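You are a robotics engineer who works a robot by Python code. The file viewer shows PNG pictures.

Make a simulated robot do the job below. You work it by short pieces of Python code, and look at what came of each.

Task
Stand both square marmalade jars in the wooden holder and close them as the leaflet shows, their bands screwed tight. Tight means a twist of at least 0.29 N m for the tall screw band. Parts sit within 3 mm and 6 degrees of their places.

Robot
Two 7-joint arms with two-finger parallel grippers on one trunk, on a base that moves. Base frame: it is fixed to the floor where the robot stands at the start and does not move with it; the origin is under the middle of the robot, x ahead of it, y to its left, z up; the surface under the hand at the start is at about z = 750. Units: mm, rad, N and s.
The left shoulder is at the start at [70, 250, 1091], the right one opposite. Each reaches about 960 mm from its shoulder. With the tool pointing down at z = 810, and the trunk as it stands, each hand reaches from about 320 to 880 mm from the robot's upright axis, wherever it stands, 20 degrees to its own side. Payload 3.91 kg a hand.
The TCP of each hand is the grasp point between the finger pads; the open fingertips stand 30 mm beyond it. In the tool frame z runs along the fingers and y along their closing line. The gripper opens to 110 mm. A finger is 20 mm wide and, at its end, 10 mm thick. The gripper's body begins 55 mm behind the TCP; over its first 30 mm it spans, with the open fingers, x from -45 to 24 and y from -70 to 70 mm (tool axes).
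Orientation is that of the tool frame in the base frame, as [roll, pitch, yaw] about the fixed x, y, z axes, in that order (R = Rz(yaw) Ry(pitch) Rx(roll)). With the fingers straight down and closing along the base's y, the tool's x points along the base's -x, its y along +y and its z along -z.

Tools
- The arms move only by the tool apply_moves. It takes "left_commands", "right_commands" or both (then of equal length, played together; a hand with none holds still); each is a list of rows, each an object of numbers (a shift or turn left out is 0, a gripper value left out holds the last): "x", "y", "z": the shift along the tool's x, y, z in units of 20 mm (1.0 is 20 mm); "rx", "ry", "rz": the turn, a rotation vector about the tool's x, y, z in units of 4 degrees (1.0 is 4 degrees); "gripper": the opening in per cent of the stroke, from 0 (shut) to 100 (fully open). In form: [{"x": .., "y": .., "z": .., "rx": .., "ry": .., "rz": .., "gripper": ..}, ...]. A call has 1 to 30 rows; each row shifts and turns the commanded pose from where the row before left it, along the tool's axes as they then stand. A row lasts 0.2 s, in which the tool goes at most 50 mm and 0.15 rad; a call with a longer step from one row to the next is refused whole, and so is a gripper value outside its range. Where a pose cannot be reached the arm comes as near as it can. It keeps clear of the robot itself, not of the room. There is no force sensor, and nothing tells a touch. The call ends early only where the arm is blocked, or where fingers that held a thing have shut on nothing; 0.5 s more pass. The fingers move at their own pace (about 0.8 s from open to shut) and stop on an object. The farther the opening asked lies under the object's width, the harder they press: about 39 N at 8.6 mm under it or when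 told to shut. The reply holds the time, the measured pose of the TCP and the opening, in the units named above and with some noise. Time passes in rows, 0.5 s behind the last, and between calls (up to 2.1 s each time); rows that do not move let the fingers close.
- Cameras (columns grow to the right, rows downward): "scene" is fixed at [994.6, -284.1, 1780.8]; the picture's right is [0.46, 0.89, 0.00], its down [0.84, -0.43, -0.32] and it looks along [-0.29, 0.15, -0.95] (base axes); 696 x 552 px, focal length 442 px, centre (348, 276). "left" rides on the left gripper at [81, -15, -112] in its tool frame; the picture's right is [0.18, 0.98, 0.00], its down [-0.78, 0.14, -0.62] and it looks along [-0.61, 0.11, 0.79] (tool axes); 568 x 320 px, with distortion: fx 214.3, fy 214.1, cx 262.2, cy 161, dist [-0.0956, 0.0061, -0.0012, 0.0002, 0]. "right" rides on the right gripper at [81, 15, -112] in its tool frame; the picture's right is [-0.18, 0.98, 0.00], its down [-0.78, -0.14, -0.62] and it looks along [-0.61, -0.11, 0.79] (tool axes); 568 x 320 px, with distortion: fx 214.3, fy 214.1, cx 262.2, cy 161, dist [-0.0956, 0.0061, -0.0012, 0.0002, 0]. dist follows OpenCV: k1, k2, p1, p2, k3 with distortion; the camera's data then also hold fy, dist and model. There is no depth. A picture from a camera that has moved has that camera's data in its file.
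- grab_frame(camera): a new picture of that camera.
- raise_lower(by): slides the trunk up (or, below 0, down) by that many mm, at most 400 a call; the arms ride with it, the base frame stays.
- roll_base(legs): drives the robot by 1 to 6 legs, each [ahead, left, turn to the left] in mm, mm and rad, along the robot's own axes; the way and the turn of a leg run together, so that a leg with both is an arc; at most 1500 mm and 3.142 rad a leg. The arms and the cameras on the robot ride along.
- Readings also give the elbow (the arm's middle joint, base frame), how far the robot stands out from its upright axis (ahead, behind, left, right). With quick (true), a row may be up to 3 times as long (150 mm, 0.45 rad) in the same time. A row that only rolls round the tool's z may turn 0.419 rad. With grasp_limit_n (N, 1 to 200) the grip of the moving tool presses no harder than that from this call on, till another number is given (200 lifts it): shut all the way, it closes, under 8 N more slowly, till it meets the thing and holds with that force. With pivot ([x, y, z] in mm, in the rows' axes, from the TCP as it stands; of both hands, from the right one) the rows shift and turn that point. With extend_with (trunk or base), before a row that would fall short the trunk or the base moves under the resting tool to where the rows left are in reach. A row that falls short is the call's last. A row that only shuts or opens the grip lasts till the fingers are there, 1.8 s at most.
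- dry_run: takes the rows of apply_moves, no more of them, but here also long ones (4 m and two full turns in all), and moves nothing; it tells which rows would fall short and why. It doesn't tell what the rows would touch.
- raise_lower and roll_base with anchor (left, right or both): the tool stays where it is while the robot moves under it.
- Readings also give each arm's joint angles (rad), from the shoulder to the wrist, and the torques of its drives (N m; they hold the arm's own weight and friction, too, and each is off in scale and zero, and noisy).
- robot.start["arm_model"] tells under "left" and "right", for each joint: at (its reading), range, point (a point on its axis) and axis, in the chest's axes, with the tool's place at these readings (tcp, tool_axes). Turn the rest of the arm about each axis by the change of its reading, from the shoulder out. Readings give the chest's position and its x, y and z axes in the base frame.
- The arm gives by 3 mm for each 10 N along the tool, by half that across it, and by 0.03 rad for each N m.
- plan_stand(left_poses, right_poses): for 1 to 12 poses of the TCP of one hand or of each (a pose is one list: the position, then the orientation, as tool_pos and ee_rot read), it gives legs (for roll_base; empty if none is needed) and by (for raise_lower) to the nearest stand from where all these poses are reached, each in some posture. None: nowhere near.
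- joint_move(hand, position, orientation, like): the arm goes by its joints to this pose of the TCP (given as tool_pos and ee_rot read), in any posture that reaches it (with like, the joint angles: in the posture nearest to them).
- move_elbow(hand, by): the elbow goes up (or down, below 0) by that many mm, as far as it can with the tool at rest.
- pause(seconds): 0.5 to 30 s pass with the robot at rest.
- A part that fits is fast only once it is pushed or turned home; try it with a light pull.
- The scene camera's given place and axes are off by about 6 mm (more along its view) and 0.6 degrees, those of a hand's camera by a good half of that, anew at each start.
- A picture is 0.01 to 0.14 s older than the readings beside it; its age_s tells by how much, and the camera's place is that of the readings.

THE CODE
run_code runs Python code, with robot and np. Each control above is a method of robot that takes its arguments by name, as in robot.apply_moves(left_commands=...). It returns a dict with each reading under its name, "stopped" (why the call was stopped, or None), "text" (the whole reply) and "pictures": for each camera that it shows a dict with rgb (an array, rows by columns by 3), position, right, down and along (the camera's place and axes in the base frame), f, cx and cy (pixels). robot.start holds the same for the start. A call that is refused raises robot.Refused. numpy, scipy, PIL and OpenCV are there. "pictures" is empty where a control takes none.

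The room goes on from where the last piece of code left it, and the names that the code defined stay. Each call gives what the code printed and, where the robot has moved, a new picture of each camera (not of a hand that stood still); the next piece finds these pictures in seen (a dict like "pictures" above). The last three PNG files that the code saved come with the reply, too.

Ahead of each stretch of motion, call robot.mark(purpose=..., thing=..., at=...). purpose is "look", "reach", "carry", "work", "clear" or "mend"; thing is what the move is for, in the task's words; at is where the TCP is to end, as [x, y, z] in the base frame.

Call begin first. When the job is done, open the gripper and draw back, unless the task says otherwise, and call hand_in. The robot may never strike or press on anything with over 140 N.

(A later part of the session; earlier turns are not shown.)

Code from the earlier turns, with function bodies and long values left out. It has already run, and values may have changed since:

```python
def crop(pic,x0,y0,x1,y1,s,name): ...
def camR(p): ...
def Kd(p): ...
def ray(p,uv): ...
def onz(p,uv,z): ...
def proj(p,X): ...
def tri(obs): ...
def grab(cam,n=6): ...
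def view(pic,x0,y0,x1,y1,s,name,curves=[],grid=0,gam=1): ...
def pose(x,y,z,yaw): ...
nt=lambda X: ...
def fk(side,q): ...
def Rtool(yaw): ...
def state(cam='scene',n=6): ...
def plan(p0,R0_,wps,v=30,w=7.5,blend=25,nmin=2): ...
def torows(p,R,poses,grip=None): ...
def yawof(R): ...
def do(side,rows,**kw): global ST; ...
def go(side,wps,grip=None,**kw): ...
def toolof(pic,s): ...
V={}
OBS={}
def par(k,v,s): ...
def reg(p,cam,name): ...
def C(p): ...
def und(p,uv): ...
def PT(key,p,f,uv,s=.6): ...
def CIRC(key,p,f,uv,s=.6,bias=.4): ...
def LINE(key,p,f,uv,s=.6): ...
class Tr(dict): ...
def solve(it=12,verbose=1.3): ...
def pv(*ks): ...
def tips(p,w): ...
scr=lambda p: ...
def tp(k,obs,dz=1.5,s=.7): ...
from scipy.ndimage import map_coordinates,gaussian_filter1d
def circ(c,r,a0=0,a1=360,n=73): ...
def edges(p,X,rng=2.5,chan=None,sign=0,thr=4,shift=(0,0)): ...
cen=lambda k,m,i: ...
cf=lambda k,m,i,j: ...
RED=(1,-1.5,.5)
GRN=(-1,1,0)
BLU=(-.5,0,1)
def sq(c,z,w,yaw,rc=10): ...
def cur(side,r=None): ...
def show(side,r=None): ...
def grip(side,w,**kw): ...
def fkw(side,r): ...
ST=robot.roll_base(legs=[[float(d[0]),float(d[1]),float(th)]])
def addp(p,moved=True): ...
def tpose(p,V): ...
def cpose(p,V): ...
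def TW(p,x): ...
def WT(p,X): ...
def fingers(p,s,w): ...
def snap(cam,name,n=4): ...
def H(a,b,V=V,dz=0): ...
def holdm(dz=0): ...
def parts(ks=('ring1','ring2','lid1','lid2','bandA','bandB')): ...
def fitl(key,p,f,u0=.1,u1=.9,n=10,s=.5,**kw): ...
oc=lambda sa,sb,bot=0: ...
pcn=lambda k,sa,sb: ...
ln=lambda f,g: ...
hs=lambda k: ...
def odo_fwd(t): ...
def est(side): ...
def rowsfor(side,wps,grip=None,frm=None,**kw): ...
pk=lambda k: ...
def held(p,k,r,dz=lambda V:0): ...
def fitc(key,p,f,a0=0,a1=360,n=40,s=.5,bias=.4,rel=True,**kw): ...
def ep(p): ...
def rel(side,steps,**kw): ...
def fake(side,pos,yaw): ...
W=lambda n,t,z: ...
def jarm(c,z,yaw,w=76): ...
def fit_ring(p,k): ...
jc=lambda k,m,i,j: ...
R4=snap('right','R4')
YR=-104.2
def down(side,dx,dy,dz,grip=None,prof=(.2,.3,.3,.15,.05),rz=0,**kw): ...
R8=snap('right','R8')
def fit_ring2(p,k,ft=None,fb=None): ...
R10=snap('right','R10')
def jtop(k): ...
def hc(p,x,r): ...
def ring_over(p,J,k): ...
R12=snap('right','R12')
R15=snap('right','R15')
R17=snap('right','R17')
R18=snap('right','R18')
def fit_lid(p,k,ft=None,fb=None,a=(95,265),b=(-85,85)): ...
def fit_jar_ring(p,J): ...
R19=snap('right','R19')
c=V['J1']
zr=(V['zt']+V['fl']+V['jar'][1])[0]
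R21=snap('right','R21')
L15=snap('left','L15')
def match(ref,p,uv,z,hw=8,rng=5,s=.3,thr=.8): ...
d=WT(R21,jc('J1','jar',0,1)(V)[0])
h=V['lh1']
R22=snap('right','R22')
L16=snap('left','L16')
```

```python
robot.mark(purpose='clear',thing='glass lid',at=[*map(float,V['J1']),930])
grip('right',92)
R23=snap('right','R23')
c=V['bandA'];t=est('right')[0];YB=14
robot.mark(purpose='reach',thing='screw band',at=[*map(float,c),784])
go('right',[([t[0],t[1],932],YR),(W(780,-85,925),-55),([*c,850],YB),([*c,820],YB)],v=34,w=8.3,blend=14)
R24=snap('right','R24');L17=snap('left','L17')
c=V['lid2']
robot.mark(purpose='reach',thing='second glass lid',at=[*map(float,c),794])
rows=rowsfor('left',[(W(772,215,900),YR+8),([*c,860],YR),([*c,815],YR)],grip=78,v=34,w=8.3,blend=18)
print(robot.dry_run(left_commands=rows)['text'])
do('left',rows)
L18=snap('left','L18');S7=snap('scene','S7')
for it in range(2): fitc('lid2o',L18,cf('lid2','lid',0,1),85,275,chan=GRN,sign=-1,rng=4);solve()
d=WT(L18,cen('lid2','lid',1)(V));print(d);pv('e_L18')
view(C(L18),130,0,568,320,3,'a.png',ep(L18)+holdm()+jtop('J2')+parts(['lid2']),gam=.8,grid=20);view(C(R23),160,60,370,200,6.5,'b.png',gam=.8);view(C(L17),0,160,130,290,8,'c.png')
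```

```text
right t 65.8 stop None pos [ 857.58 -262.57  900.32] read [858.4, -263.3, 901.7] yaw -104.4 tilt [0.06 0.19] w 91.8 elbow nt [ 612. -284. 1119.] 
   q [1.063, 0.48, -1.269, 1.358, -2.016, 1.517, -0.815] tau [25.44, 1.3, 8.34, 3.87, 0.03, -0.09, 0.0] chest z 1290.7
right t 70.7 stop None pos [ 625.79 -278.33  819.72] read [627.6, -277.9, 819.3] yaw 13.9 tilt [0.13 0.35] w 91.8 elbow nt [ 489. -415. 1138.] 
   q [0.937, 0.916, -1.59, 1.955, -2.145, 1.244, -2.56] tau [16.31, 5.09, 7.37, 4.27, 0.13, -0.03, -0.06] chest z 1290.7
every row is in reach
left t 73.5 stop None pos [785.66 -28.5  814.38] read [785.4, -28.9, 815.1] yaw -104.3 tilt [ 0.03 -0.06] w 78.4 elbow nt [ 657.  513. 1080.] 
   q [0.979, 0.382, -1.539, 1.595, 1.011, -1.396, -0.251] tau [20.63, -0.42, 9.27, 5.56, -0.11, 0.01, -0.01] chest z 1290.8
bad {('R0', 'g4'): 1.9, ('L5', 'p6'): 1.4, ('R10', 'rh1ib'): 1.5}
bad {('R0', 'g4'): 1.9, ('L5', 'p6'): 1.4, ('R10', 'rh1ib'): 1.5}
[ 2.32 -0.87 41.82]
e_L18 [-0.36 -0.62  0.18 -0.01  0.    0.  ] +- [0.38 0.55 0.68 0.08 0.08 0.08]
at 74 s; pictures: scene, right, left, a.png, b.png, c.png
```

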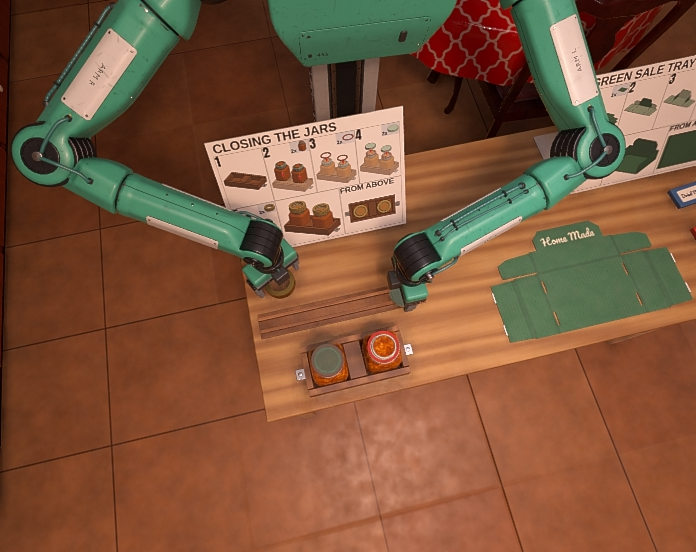

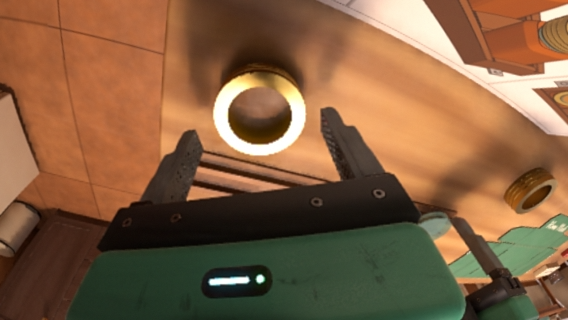

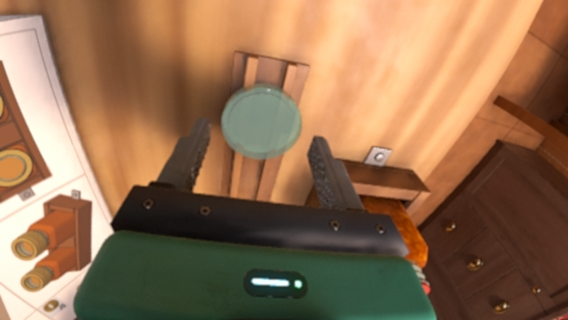

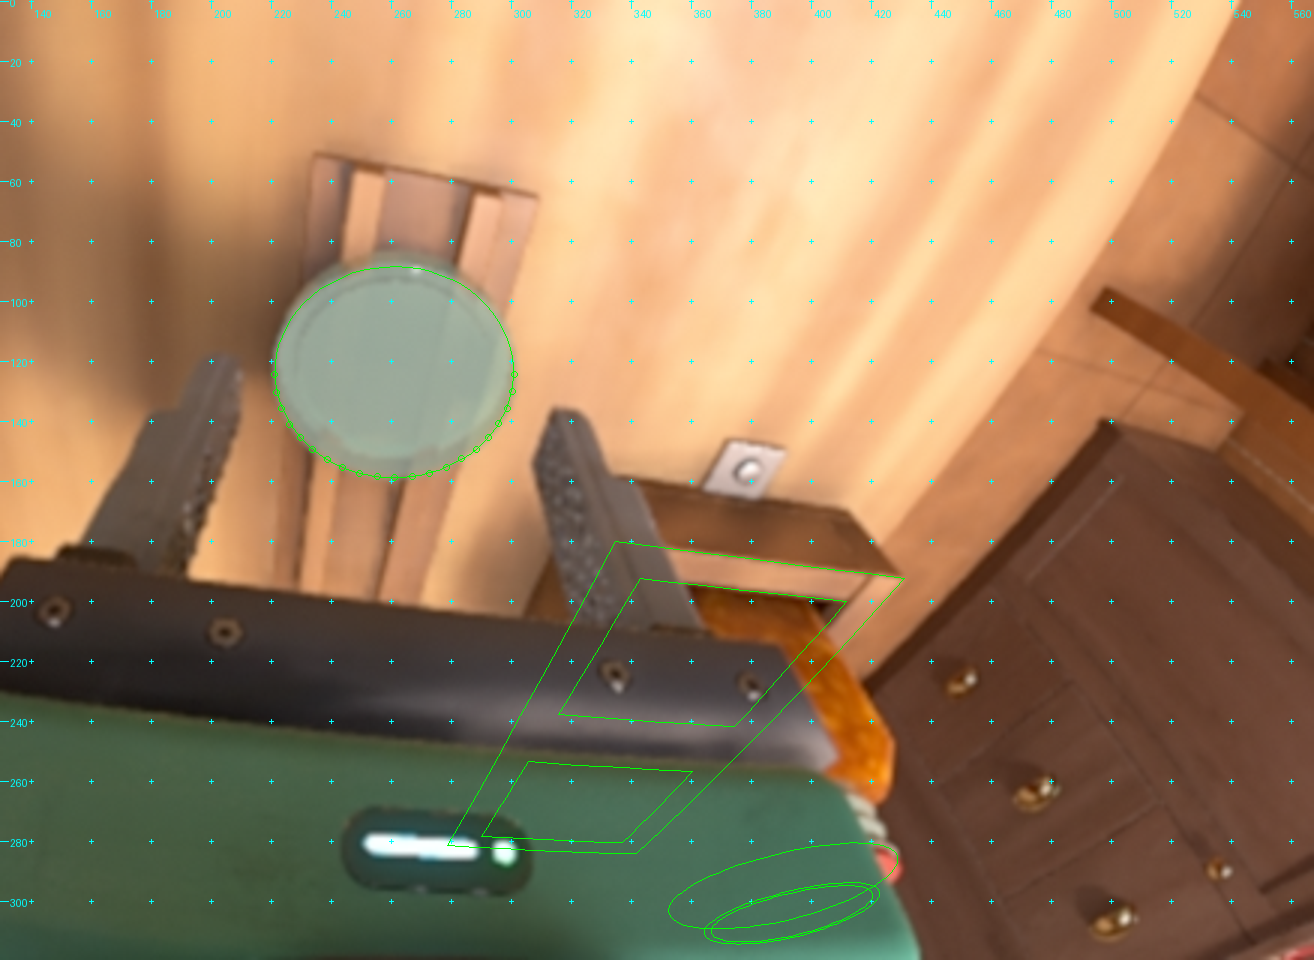

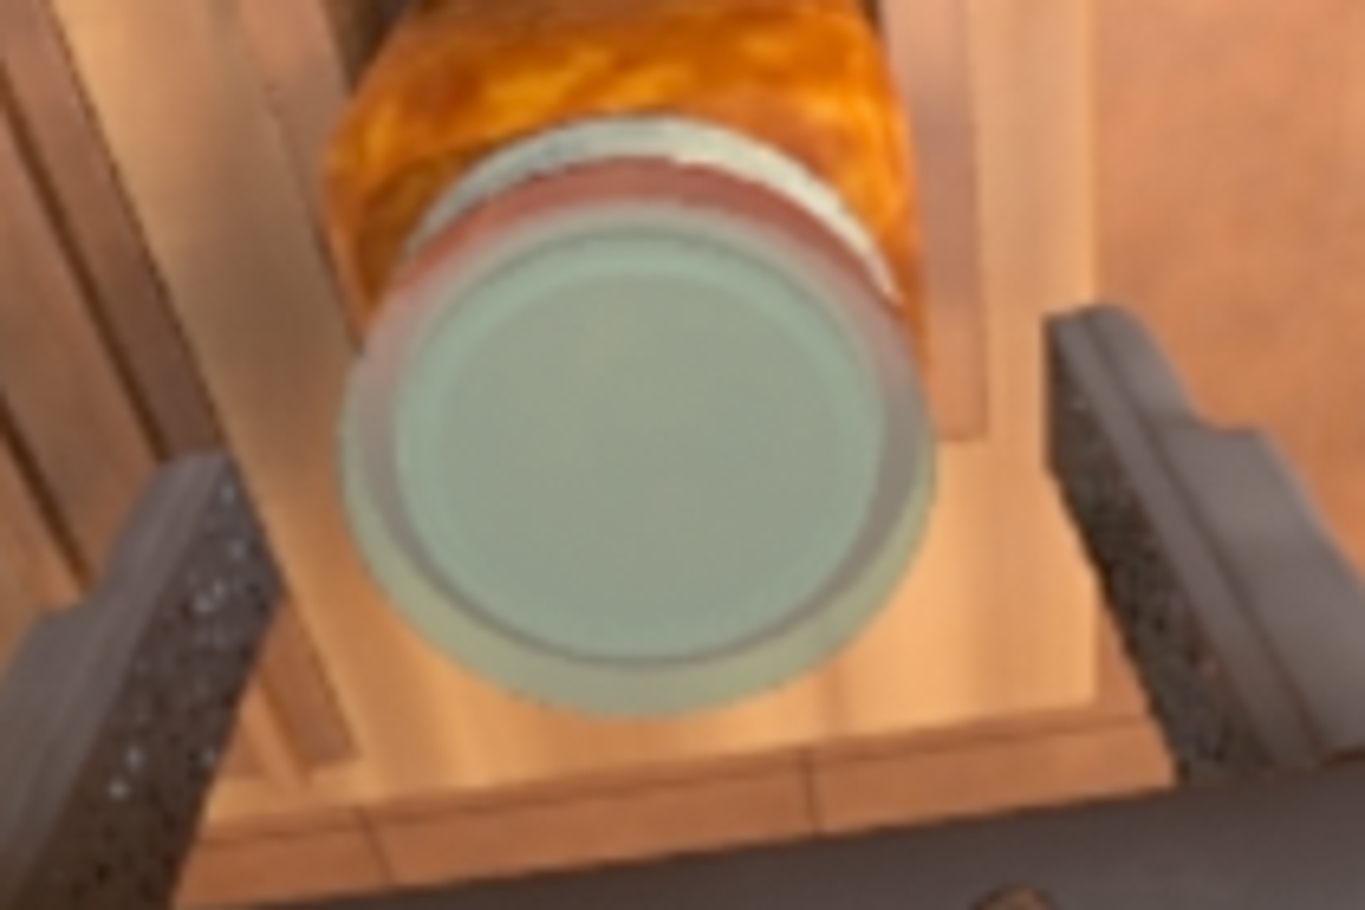

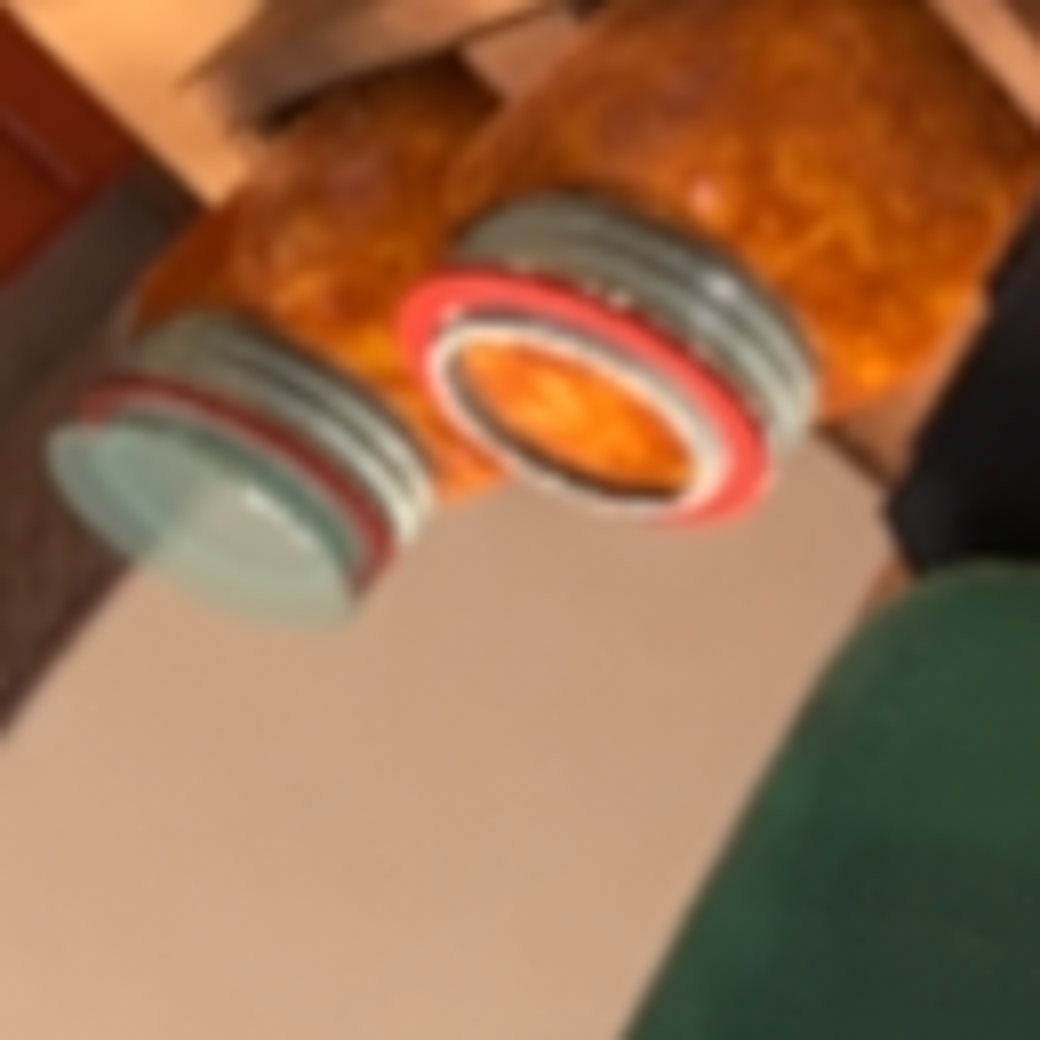

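```python
PT('o++',L18,oc(1,1),(431,192.5),.8);PT('b++',L18,oc(1,1,1),(412,169.3),.8);PT('s+',L18,hs(1),(379,156.5),.7)
solve();d=WT(L18,cen('lid2','lid',1)(V));print(d)
down('left',d[0]*.85,d[1],d[2]-21.5)
L19=snap('left','L19')
grip('left',59,grasp_limit_n=18);assert 62<ST['left_gripper_width']<67
L20=snap('left','L20')
fitc('lid2o',L19,cf('lid2','lid',0,1),85,275,chan=GRN,sign=-1,rng=3);solve();h=WT(L19,cen('lid2','lid',1)(V));print(h)
c=V['J2'];zr=(V['zt']+V['fl']+V['jar'][1])[0];robot.mark(purpose='carry',thing='second glass lid',at=[*map(float,c),float(zr+34.5)])
go('left',[([*V['lid2'],860],YR),(W(785,156,930),YR),([*c,930],YR),([*c,914],YR)],v=32,blend=14)
L21=snap('left','L21');R25=snap('right','R25');S8=snap('scene','S8')
par('lh2',[h[0],0,h[2]],[.7,.5,.6])
for it in range(2):
    fitc('lh',L21,held(L21,'lh2',lambda V:V['lid'][0]),120,240,chan=GRN,sign=-1,rng=3);solve()
h=V['lh2'];print(WT(L21,jc('J2','jar',0,1)(V)[0]),h)
view(C(L21),160,10,370,200,6,'a.png',jtop('J2')[:1]+[hc(L21,h,V['lid'][0])]+holdm(),gam=.8,grid=10);view(C(L21),190,10,340,130,9,'b.png',gam=.8,grid=10)
```

```text
bad {('R0', 'g4'): 1.9, ('L5', 'p6'): 1.4, ('R10', 'rh1ib'): 1.5}
[ 2.19 -0.87 41.98]
left t 74.9 stop None pos [785.07 -27.74 794.54] read [784.9, -28.0, 795.1] yaw -104.2 tilt [-0.15 -0.22] w 78.4 elbow nt [ 654.  512. 1072.] 
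   q [0.955, 0.374, -1.55, 1.557, 0.991, -1.365, -0.267] tau [20.11, -1.38, 9.48, 4.71, 0.02, -0.06, -0.1] chest z 1290.8
left t 76.2 stop None pos [785.7  -27.15 795.46] read [784.9, -27.7, 795.3] yaw -104.3 tilt [-0.25 -0.03] w 64.8 elbow nt [ 654.  512. 1072.] 
   q [0.956, 0.374, -1.548, 1.555, 0.995, -1.368, -0.269] tau [22.01, -0.66, 8.98, 4.71, 0.11, -0.23, -0.05] chest z 1290.8
bad {('R0', 'g4'): 1.9, ('L5', 'p6'): 1.4, ('R10', 'rh1ib'): 1.5}
[ 1.11 -0.73 21.46]
left t 79.1 stop None pos [ 887.08 -146.73  914.19] read [886.7, -146.9, 915.4] yaw -104.3 tilt [ 0.15 -0.07] w 64.8 elbow nt [ 705.  399. 1141.] 
   q [1.175, 0.094, -1.419, 1.141, 1.161, -1.501, -0.475] tau [25.59, -3.17, 9.36, 3.57, -0.09, 0.05, -0.04] chest z 1290.7
bad {('R0', 'g4'): 1.9, ('L5', 'p6'): 1.4, ('R10', 'rh1ib'): 1.5}
bad {('R0', 'g4'): 1.9, ('L5', 'p6'): 1.4, ('R10', 'rh1ib'): 1.5}
[ 1.03  0.65 48.23] [ 0.58 -0.29 21.17]
at 79 s; pictures: scene, left, a.png, b.png
```

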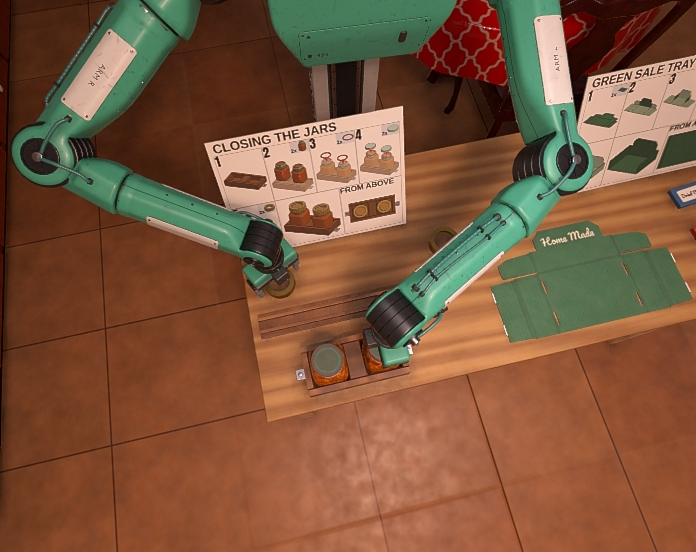

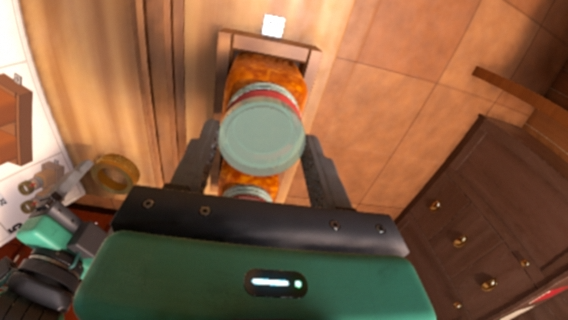

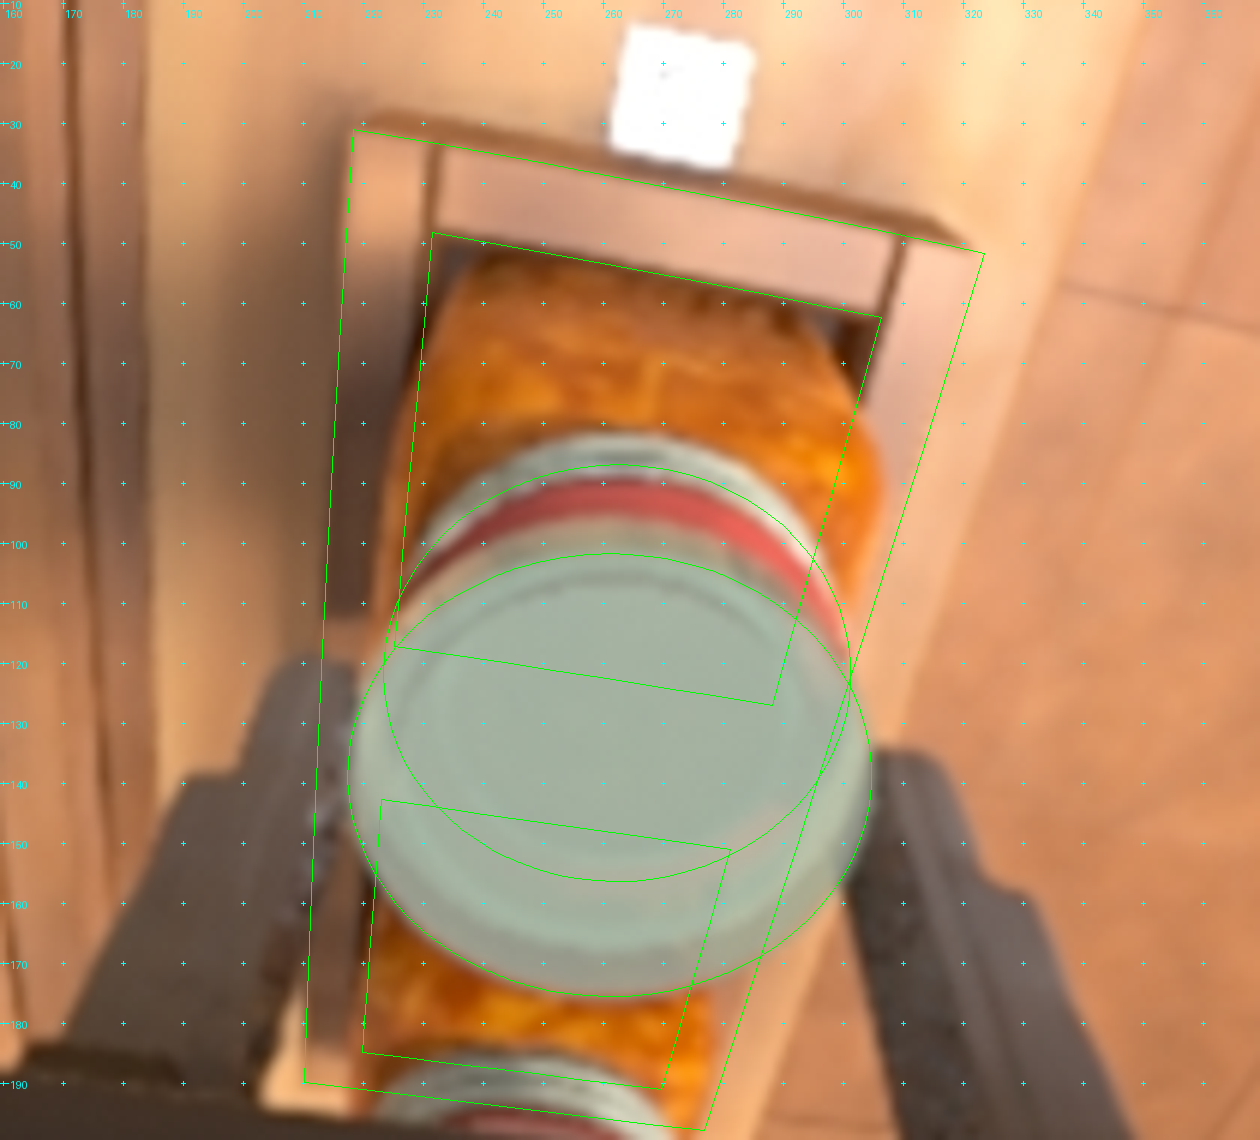

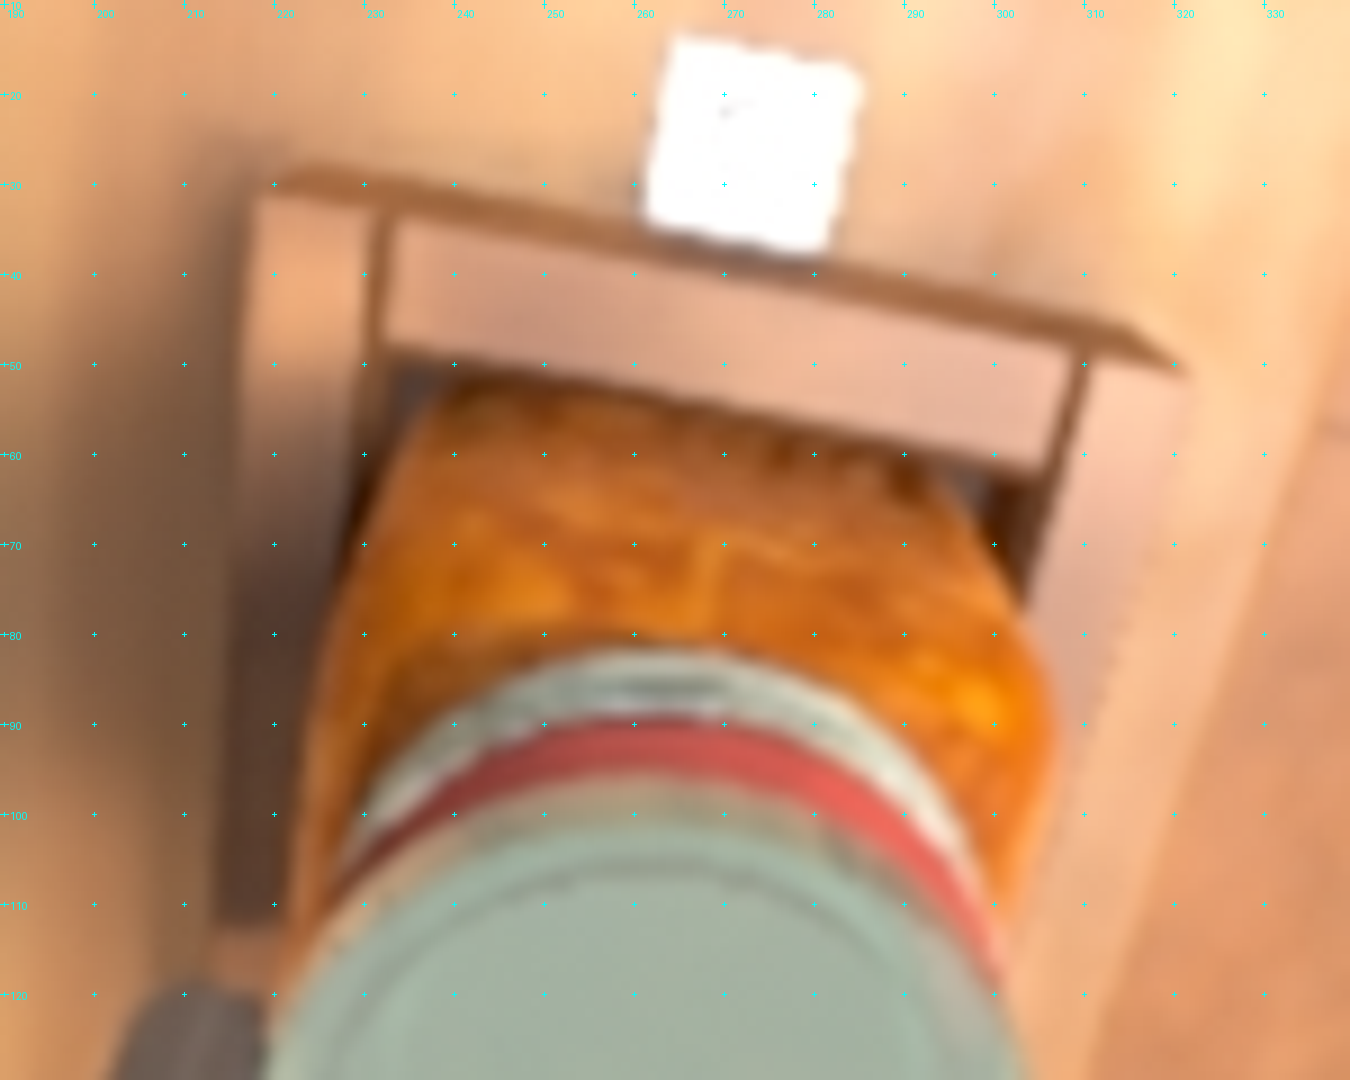

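```python
par('neck',[32,91],[1.5,4]);par('RJ2',V['J2'],1)
nk=lambda J:lambda V:(np.r_[V[J],V['zt']+V['fl']+V['neck'][1]],V['neck'][0])
rj=lambda k,dz:lambda V:(np.r_[V[k],V['zt']+V['fl']+V['jar'][1]+V['rt']+dz],V['ring'][0])
def fit_neck(p,J,a=55): fitc(J+'n',p,nk(J),-a,a,chan=BLU,sign=-1,rng=4,thr=6,n=60)
for it in range(2):
    for p,J in((R17,'J2'),(R15,'J2'),(R12,'J1'),(R10,'J1'),(R21,'J1'),(R22,'J1'),(L21,'J2')): fit_neck(p,J)
    fitc('rj',R17,rj('RJ2',0),90,270,chan=RED,sign=-1,thr=8);fitc('rjn',R17,rj('RJ2',-1.5),-60,60,chan=RED,sign=-1,thr=8)
    fitc('rjn',L21,rj('RJ2',-1.5),-55,55,chan=RED,sign=-1,thr=8,rng=3.5)
    PT('o-+',L21,oc(-1,1),(217.8,30.7));PT('o++',L21,oc(1,1),(322.5,51.6));PT('p1',L21,pcn(1,-1,1),(231,48.3));PT('p2',L21,pcn(1,1,1),(306.2,62.8))
    solve()
pv('neck','RJ2','J2','rt','e_L21');d=WT(L21,jc('J2','jar',0,1)(V)[0]);h=V['lh2'];print(d,h)
view(C(L21),190,60,340,190,8,'a.png',ep(L21)+[hc(L21,h,V['lid'][0]),hc(L21,h+[0,0,10.5],V['lid'][0]),circ(*nk('J2')(V),0,180),circ(*rj('RJ2',-1.5)(V),0,180)],gam=.8)
```

```text
bad {('R0', 'g4'): 1.9, ('R10', 'rh1ib'): 1.5}
bad {('R0', 'g4'): 1.9, ('R10', 'rh1ib'): 1.5}
neck [32.82 96.43] +- [0.2  0.85]
RJ2 [ 888.15 -146.72] +- [0.56 0.58]
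J2 [ 888.49 -145.65] +- [0.55 0.56]
rt [2.86] +- [0.57]
e_L21 [ 0.14  0.   -0.08 -0.01 -0.03 -0.  ] +- [0.32 0.38 0.67 0.08 0.08 0.08]
[ 1.08  0.56 48.21] [ 0.6  -0.27 21.18]
at 79 s; pictures: a.png
```

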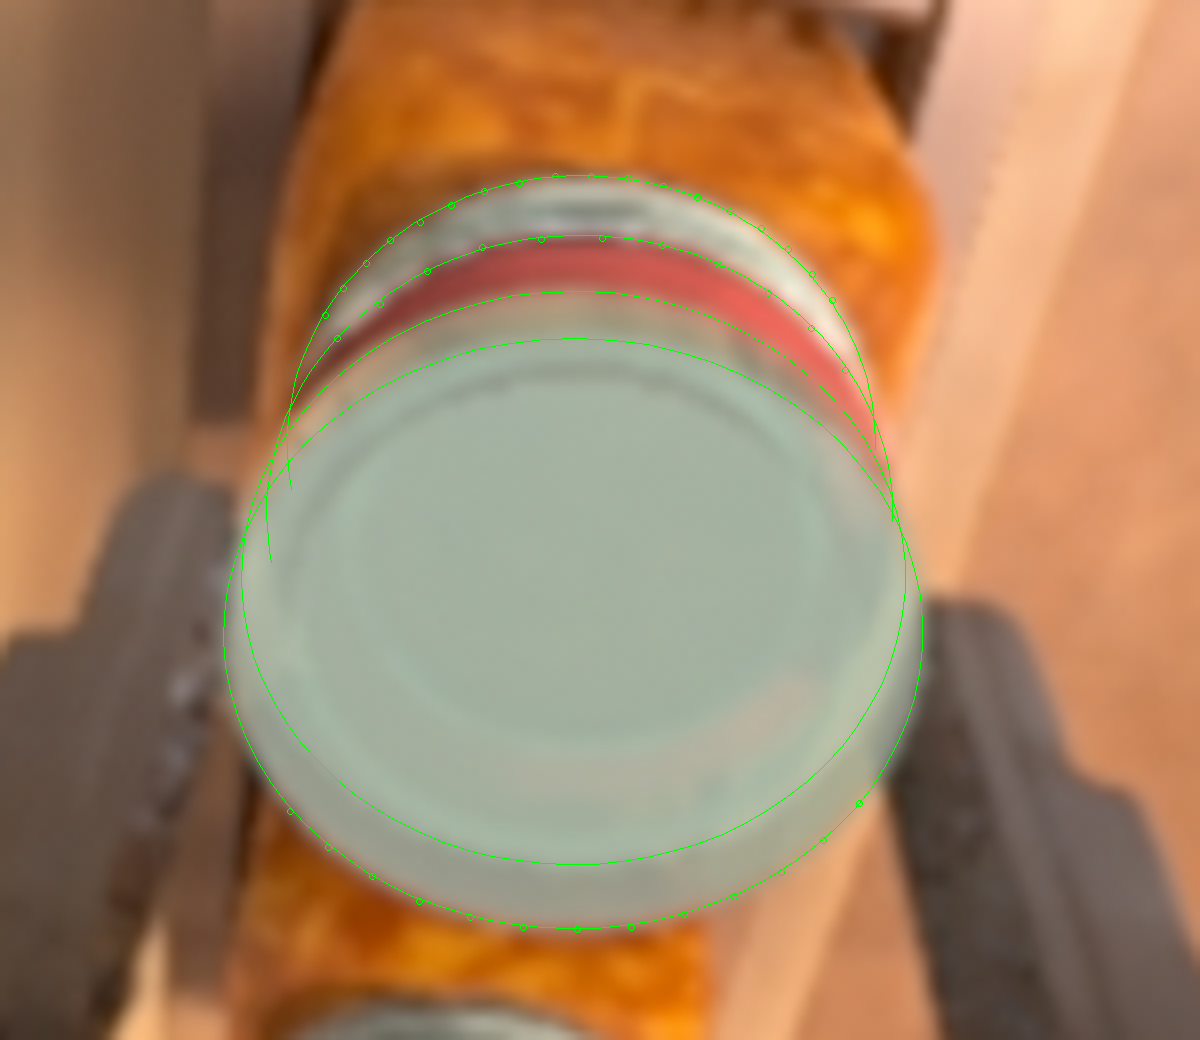

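```python
down('left',.2,.65,d[2]-h[2]-13+.6,prof=(.15,.3,.25,.2,.1))
L22=snap('left','L22')
for it in range(2):
    fit_neck(L22,'J2');solve()
for uv,zz,hw in[((228,40),784,10),((309,55),784,10)]: match(L21,L22,uv,zz,hw)
solve();print(WT(L22,jc('J2','jar',0,1)(V)[0]))
view(C(L22),190,60,340,190,8,'a.png',[hc(L22,h,V['lid'][0])],gam=.8)
```

```text
left t 80.3 stop None pos [ 888.48 -146.13  900.28] read [888.4, -146.1, 902.0] yaw -104.3 tilt [-0.07 -0.12] w 64.8 elbow nt [ 703.  396. 1130.] 
   q [1.159, 0.086, -1.422, 1.114, 1.154, -1.482, -0.49] tau [23.0, -3.69, 7.57, 3.04, -0.14, 0.12, -0.03] chest z 1290.8
bad {('R0', 'g4'): 1.9, ('L5', 'p6'): 1.4, ('R10', 'rh1ib'): 1.5}
bad {('R0', 'g4'): 1.9, ('L5', 'p6'): 1.4, ('R10', 'rh1ib'): 1.5}
match (228, 40) [-0.3  -0.08] 0.979
match (309, 55) [-0.22 -0.22] 0.997
bad {('R0', 'g4'): 1.9, ('L5', 'p6'): 1.4, ('R10', 'rh1ib'): 1.5}
[ 0.64 -0.3  34.8 ]
at 80 s; pictures: scene, left, a.png
```

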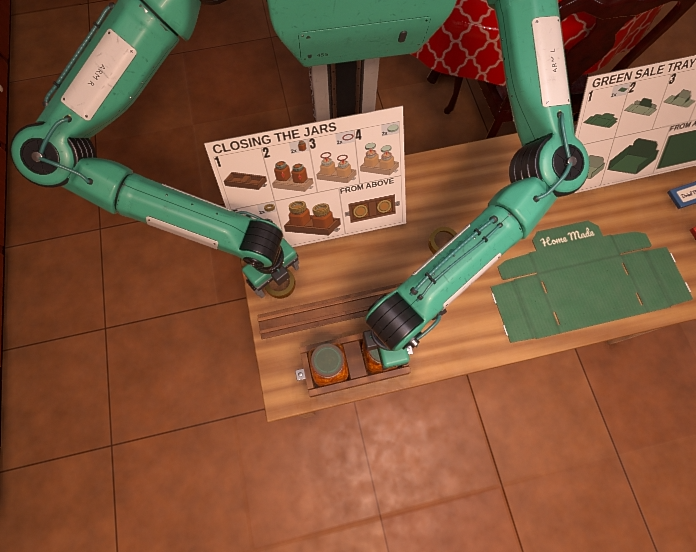

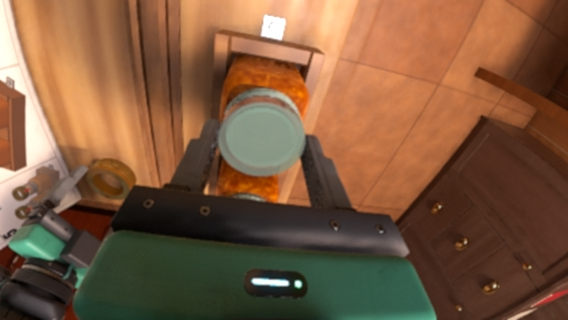

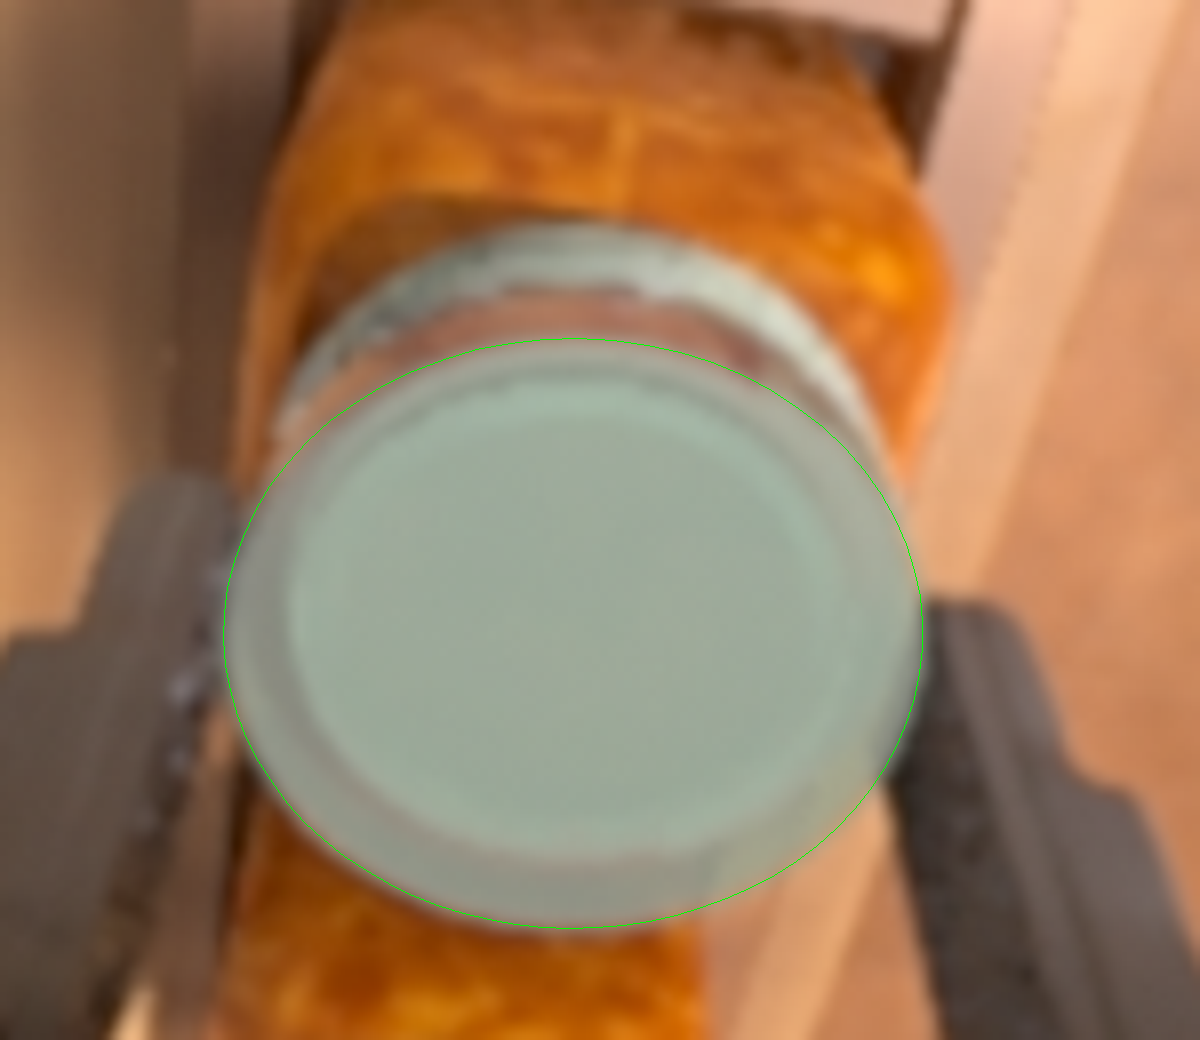

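```python
for pos in(W(680,300,930),W(740,290,930),W(780,280,930),W(760,260,930)):
    for yaw in(-20,-30,-40):
        q=fake('left',pos,yaw);print(nt(pos),yaw,proj(q,np.array([[*pk(1),875],[*pk(-1),875]])).round().tolist())
for it in range(2):
    fitc('bandAo',R24,cf('bandA','band',0,2),60,300,bias=1.5,rng=3.5);fitc('bandAi',R24,cf('bandA','band',1,2),bias=1.5,rng=3.5);solve()
print(WT(R24,cen('bandA','band',2)(V)));pv('band','e_R24')
view(C(R24),190,40,340,180,8,'a.png',ep(R24)+[circ([*V['bandA'],V['zt'][0]],V['band'][0])],gam=.8);view(C(R8),70,65,200,185,9,'b.png',gam=.7);view(C(R4),335,65,440,165,10,'c.png',gam=.7)
```

```text
[680. 300. 930.] -20 [[106.0, 239.0], [41.0, 230.0]]
[680. 300. 930.] -30 [[138.0, 253.0], [79.0, 252.0]]
[680. 300. 930.] -40 [[170.0, 264.0], [116.0, 268.0]]
[740. 290. 930.] -20 [[96.0, 215.0], [25.0, 206.0]]
[740. 290. 930.] -30 [[125.0, 232.0], [61.0, 232.0]]
[740. 290. 930.] -40 [[155.0, 245.0], [97.0, 251.0]]
[780. 280. 930.] -20 [[90.0, 195.0], [14.0, 187.0]]
[780. 280. 930.] -30 [[117.0, 214.0], [49.0, 215.0]]
[780. 280. 930.] -40 [[144.0, 229.0], [84.0, 237.0]]
[760. 260. 930.] -20 [[111.0, 207.0], [33.0, 199.0]]
[760. 260. 930.] -30 [[138.0, 223.0], [68.0, 224.0]]
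[760. 260. 930.] -40 [[164.0, 235.0], [102.0, 243.0]]
bad {('R0', 'g4'): 1.9, ('L5', 'p6'): 1.4, ('R10', 'rh1ib'): 1.5}
bad {('R0', 'g4'): 1.9, ('L5', 'p6'): 1.4, ('R10', 'rh1ib'): 1.5}
[ 2.11  0.99 45.67]
band [36.49 25.58 24.79] +- [0.21 0.21 0.55]
e_R24 [-0.61  0.17 -0.26  0.    0.01  0.  ] +- [0.49 0.36 0.73 0.08 0.08 0.08]
at 80 s; pictures: a.png, b.png, c.png
```

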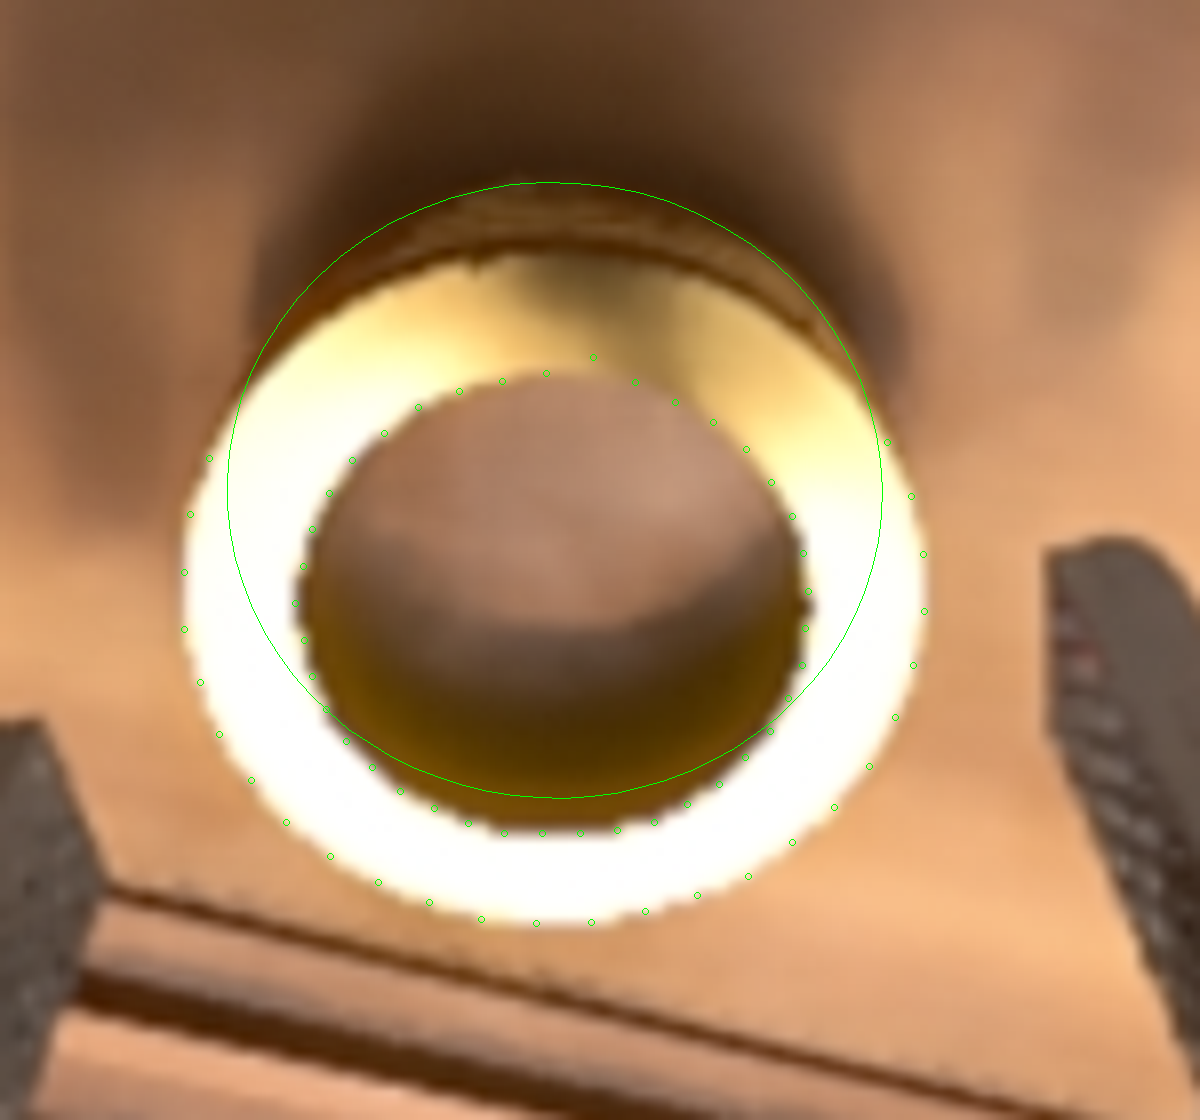

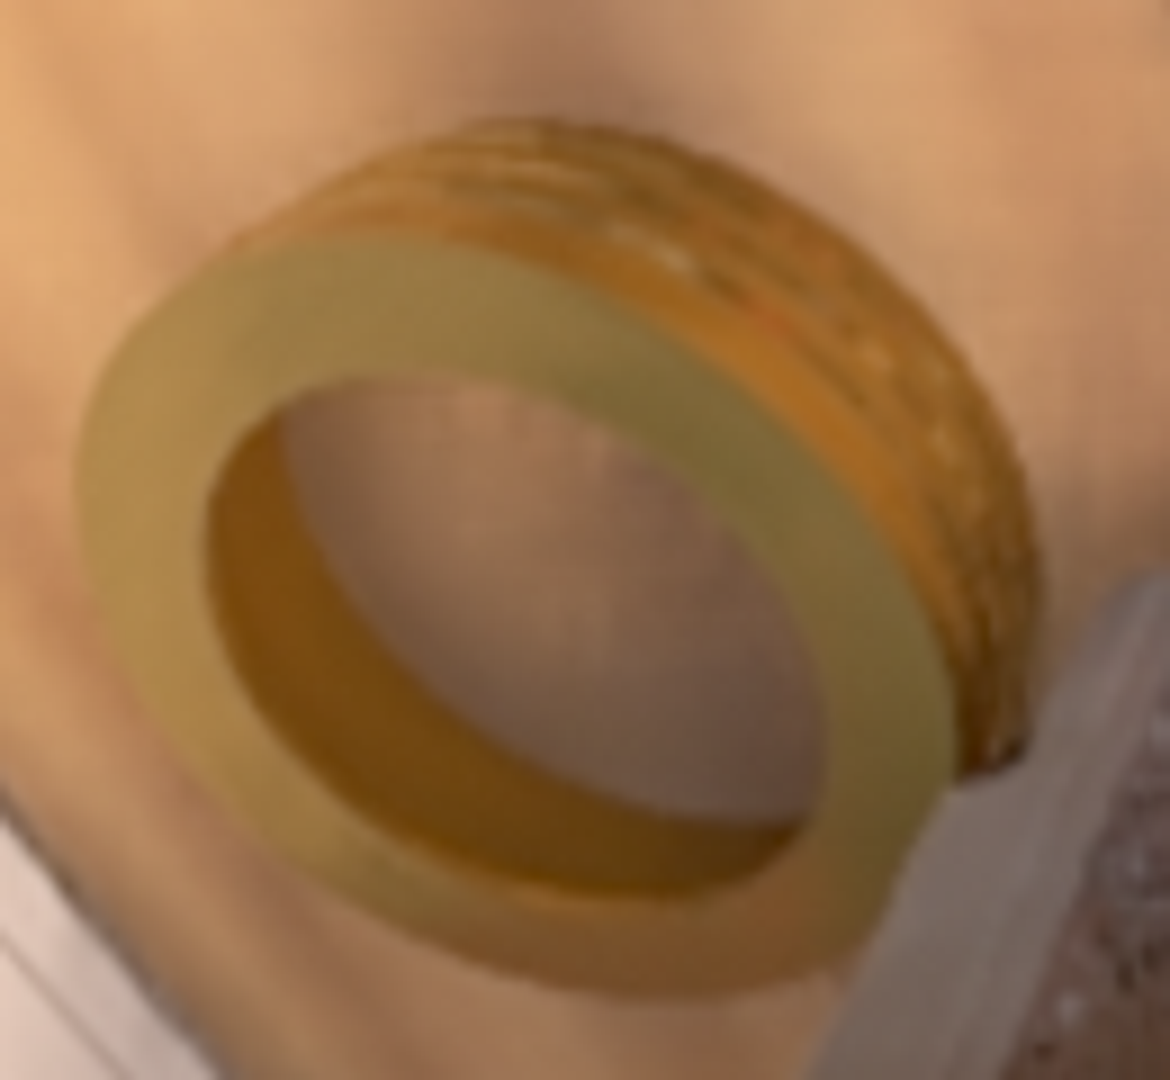

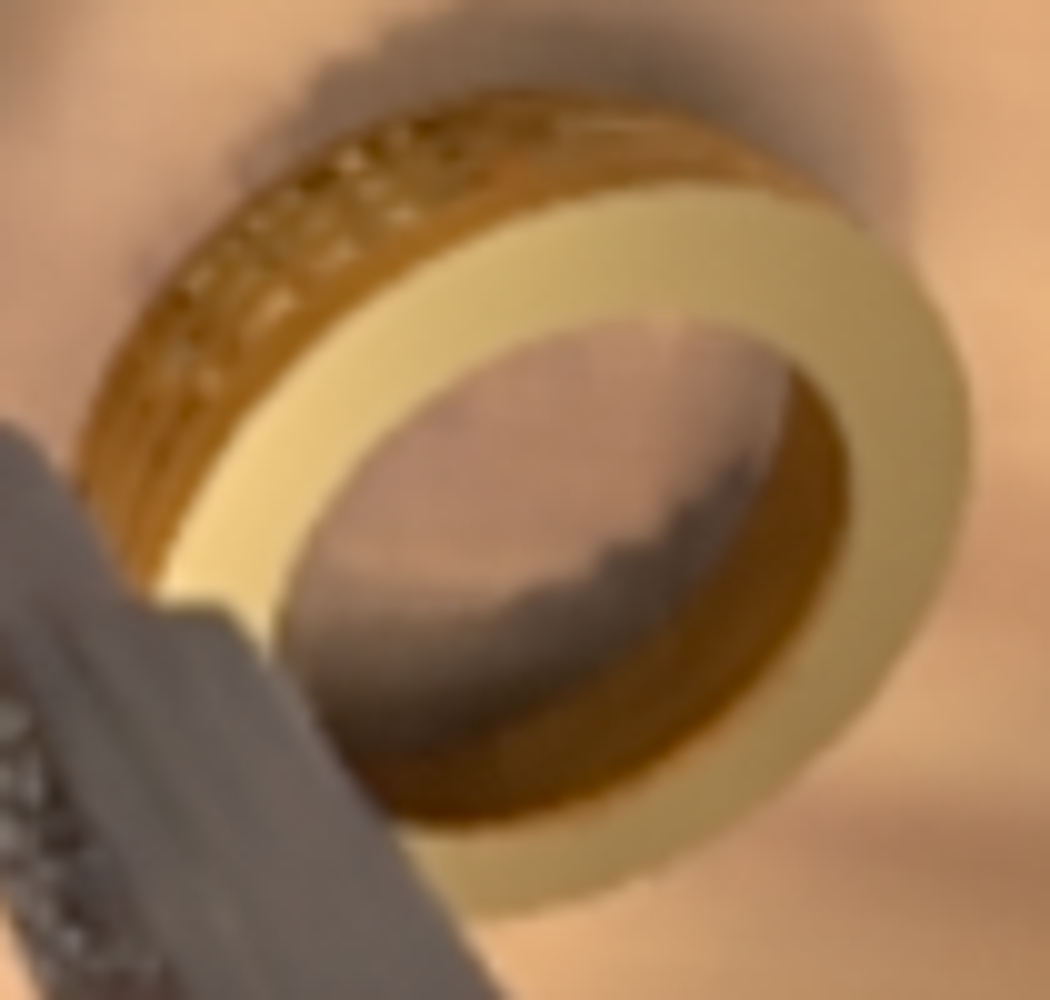

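```python
wl=W(740,300,930)
robot.mark(purpose='clear',thing='second glass lid',at=wl.tolist())
grip('left',92);L23=snap('left','L23')
t=est('left')[0]
go('left',[([t[0],t[1],934],YR),(wl,-28)],v=36,blend=14)
L24=snap('left','L24');S9=snap('scene','S9')
robot.mark(purpose='reach',thing='screw band',at=[*map(float,V['bandA']),784])
d=WT(R24,cen('bandA','band',2)(V))
down('right',d[0]*.9,d[1]*.9,d[2]-10.5,grip=84)
R26=snap('right','R26')
for it in range(2):
    fitc('bandAo',R26,cf('bandA','band',0,2),bias=1.5,rng=3.5);fitc('bandAi',R26,cf('bandA','band',1,2),bias=1.5,rng=3.5);solve()
print(WT(R26,cen('bandA','band',2)(V)))
view(C(R26),180,70,340,200,7,'a.png',ep(R26),gam=.8);view(C(L24),0,160,160,290,8,'b.png');view(C(S9),285,310,430,405,8,'c.png',jtop('J1')[:1]+jtop('J2')[:1])
```

```text
left t 81.0 stop None pos [ 888.7  -145.64  899.36] read [888.8, -145.6, 898.8] yaw -104.2 tilt [ 0.15 -0.12] w 92.0 elbow nt [ 705.  395. 1132.] 
   q [1.155, 0.089, -1.424, 1.119, 1.148, -1.48, -0.487] tau [26.03, -2.87, 8.59, 3.9, 0.01, -0.05, -0.03] chest z 1290.7
left t 84.3 stop None pos [791.05 108.96 930.01] read [789.6, 109.0, 930.9] yaw -28.0 tilt [0.3  0.02] w 92.0 elbow nt [ 598.  643. 1108.] 
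   q [0.899, 0.742, -1.236, 2.016, 1.068, -1.641, 0.997] tau [18.46, 3.5, 8.83, 4.84, 0.05, -0.07, -0.11] chest z 1292.0
right t 85.6 stop None pos [ 623.22 -276.35  782.69] read [625.1, -275.4, 783.5] yaw 13.8 tilt [0.4  0.13] w 84.1 elbow nt [ 490. -406. 1120.] 
   q [0.89, 0.885, -1.611, 1.89, -2.197, 1.187, -2.56] tau [16.38, 5.77, 7.14, 4.31, 0.12, -0.04, -0.05] chest z 1292.0
bad {('R0', 'g4'): 1.9, ('R10', 'rh1ib'): 1.5}
bad {('R0', 'g4'): 1.9, ('R10', 'rh1ib'): 1.5}
[ 0.44 -0.46  9.64]
at 86 s; pictures: scene, right, left, a.png, b.png, c.png
```

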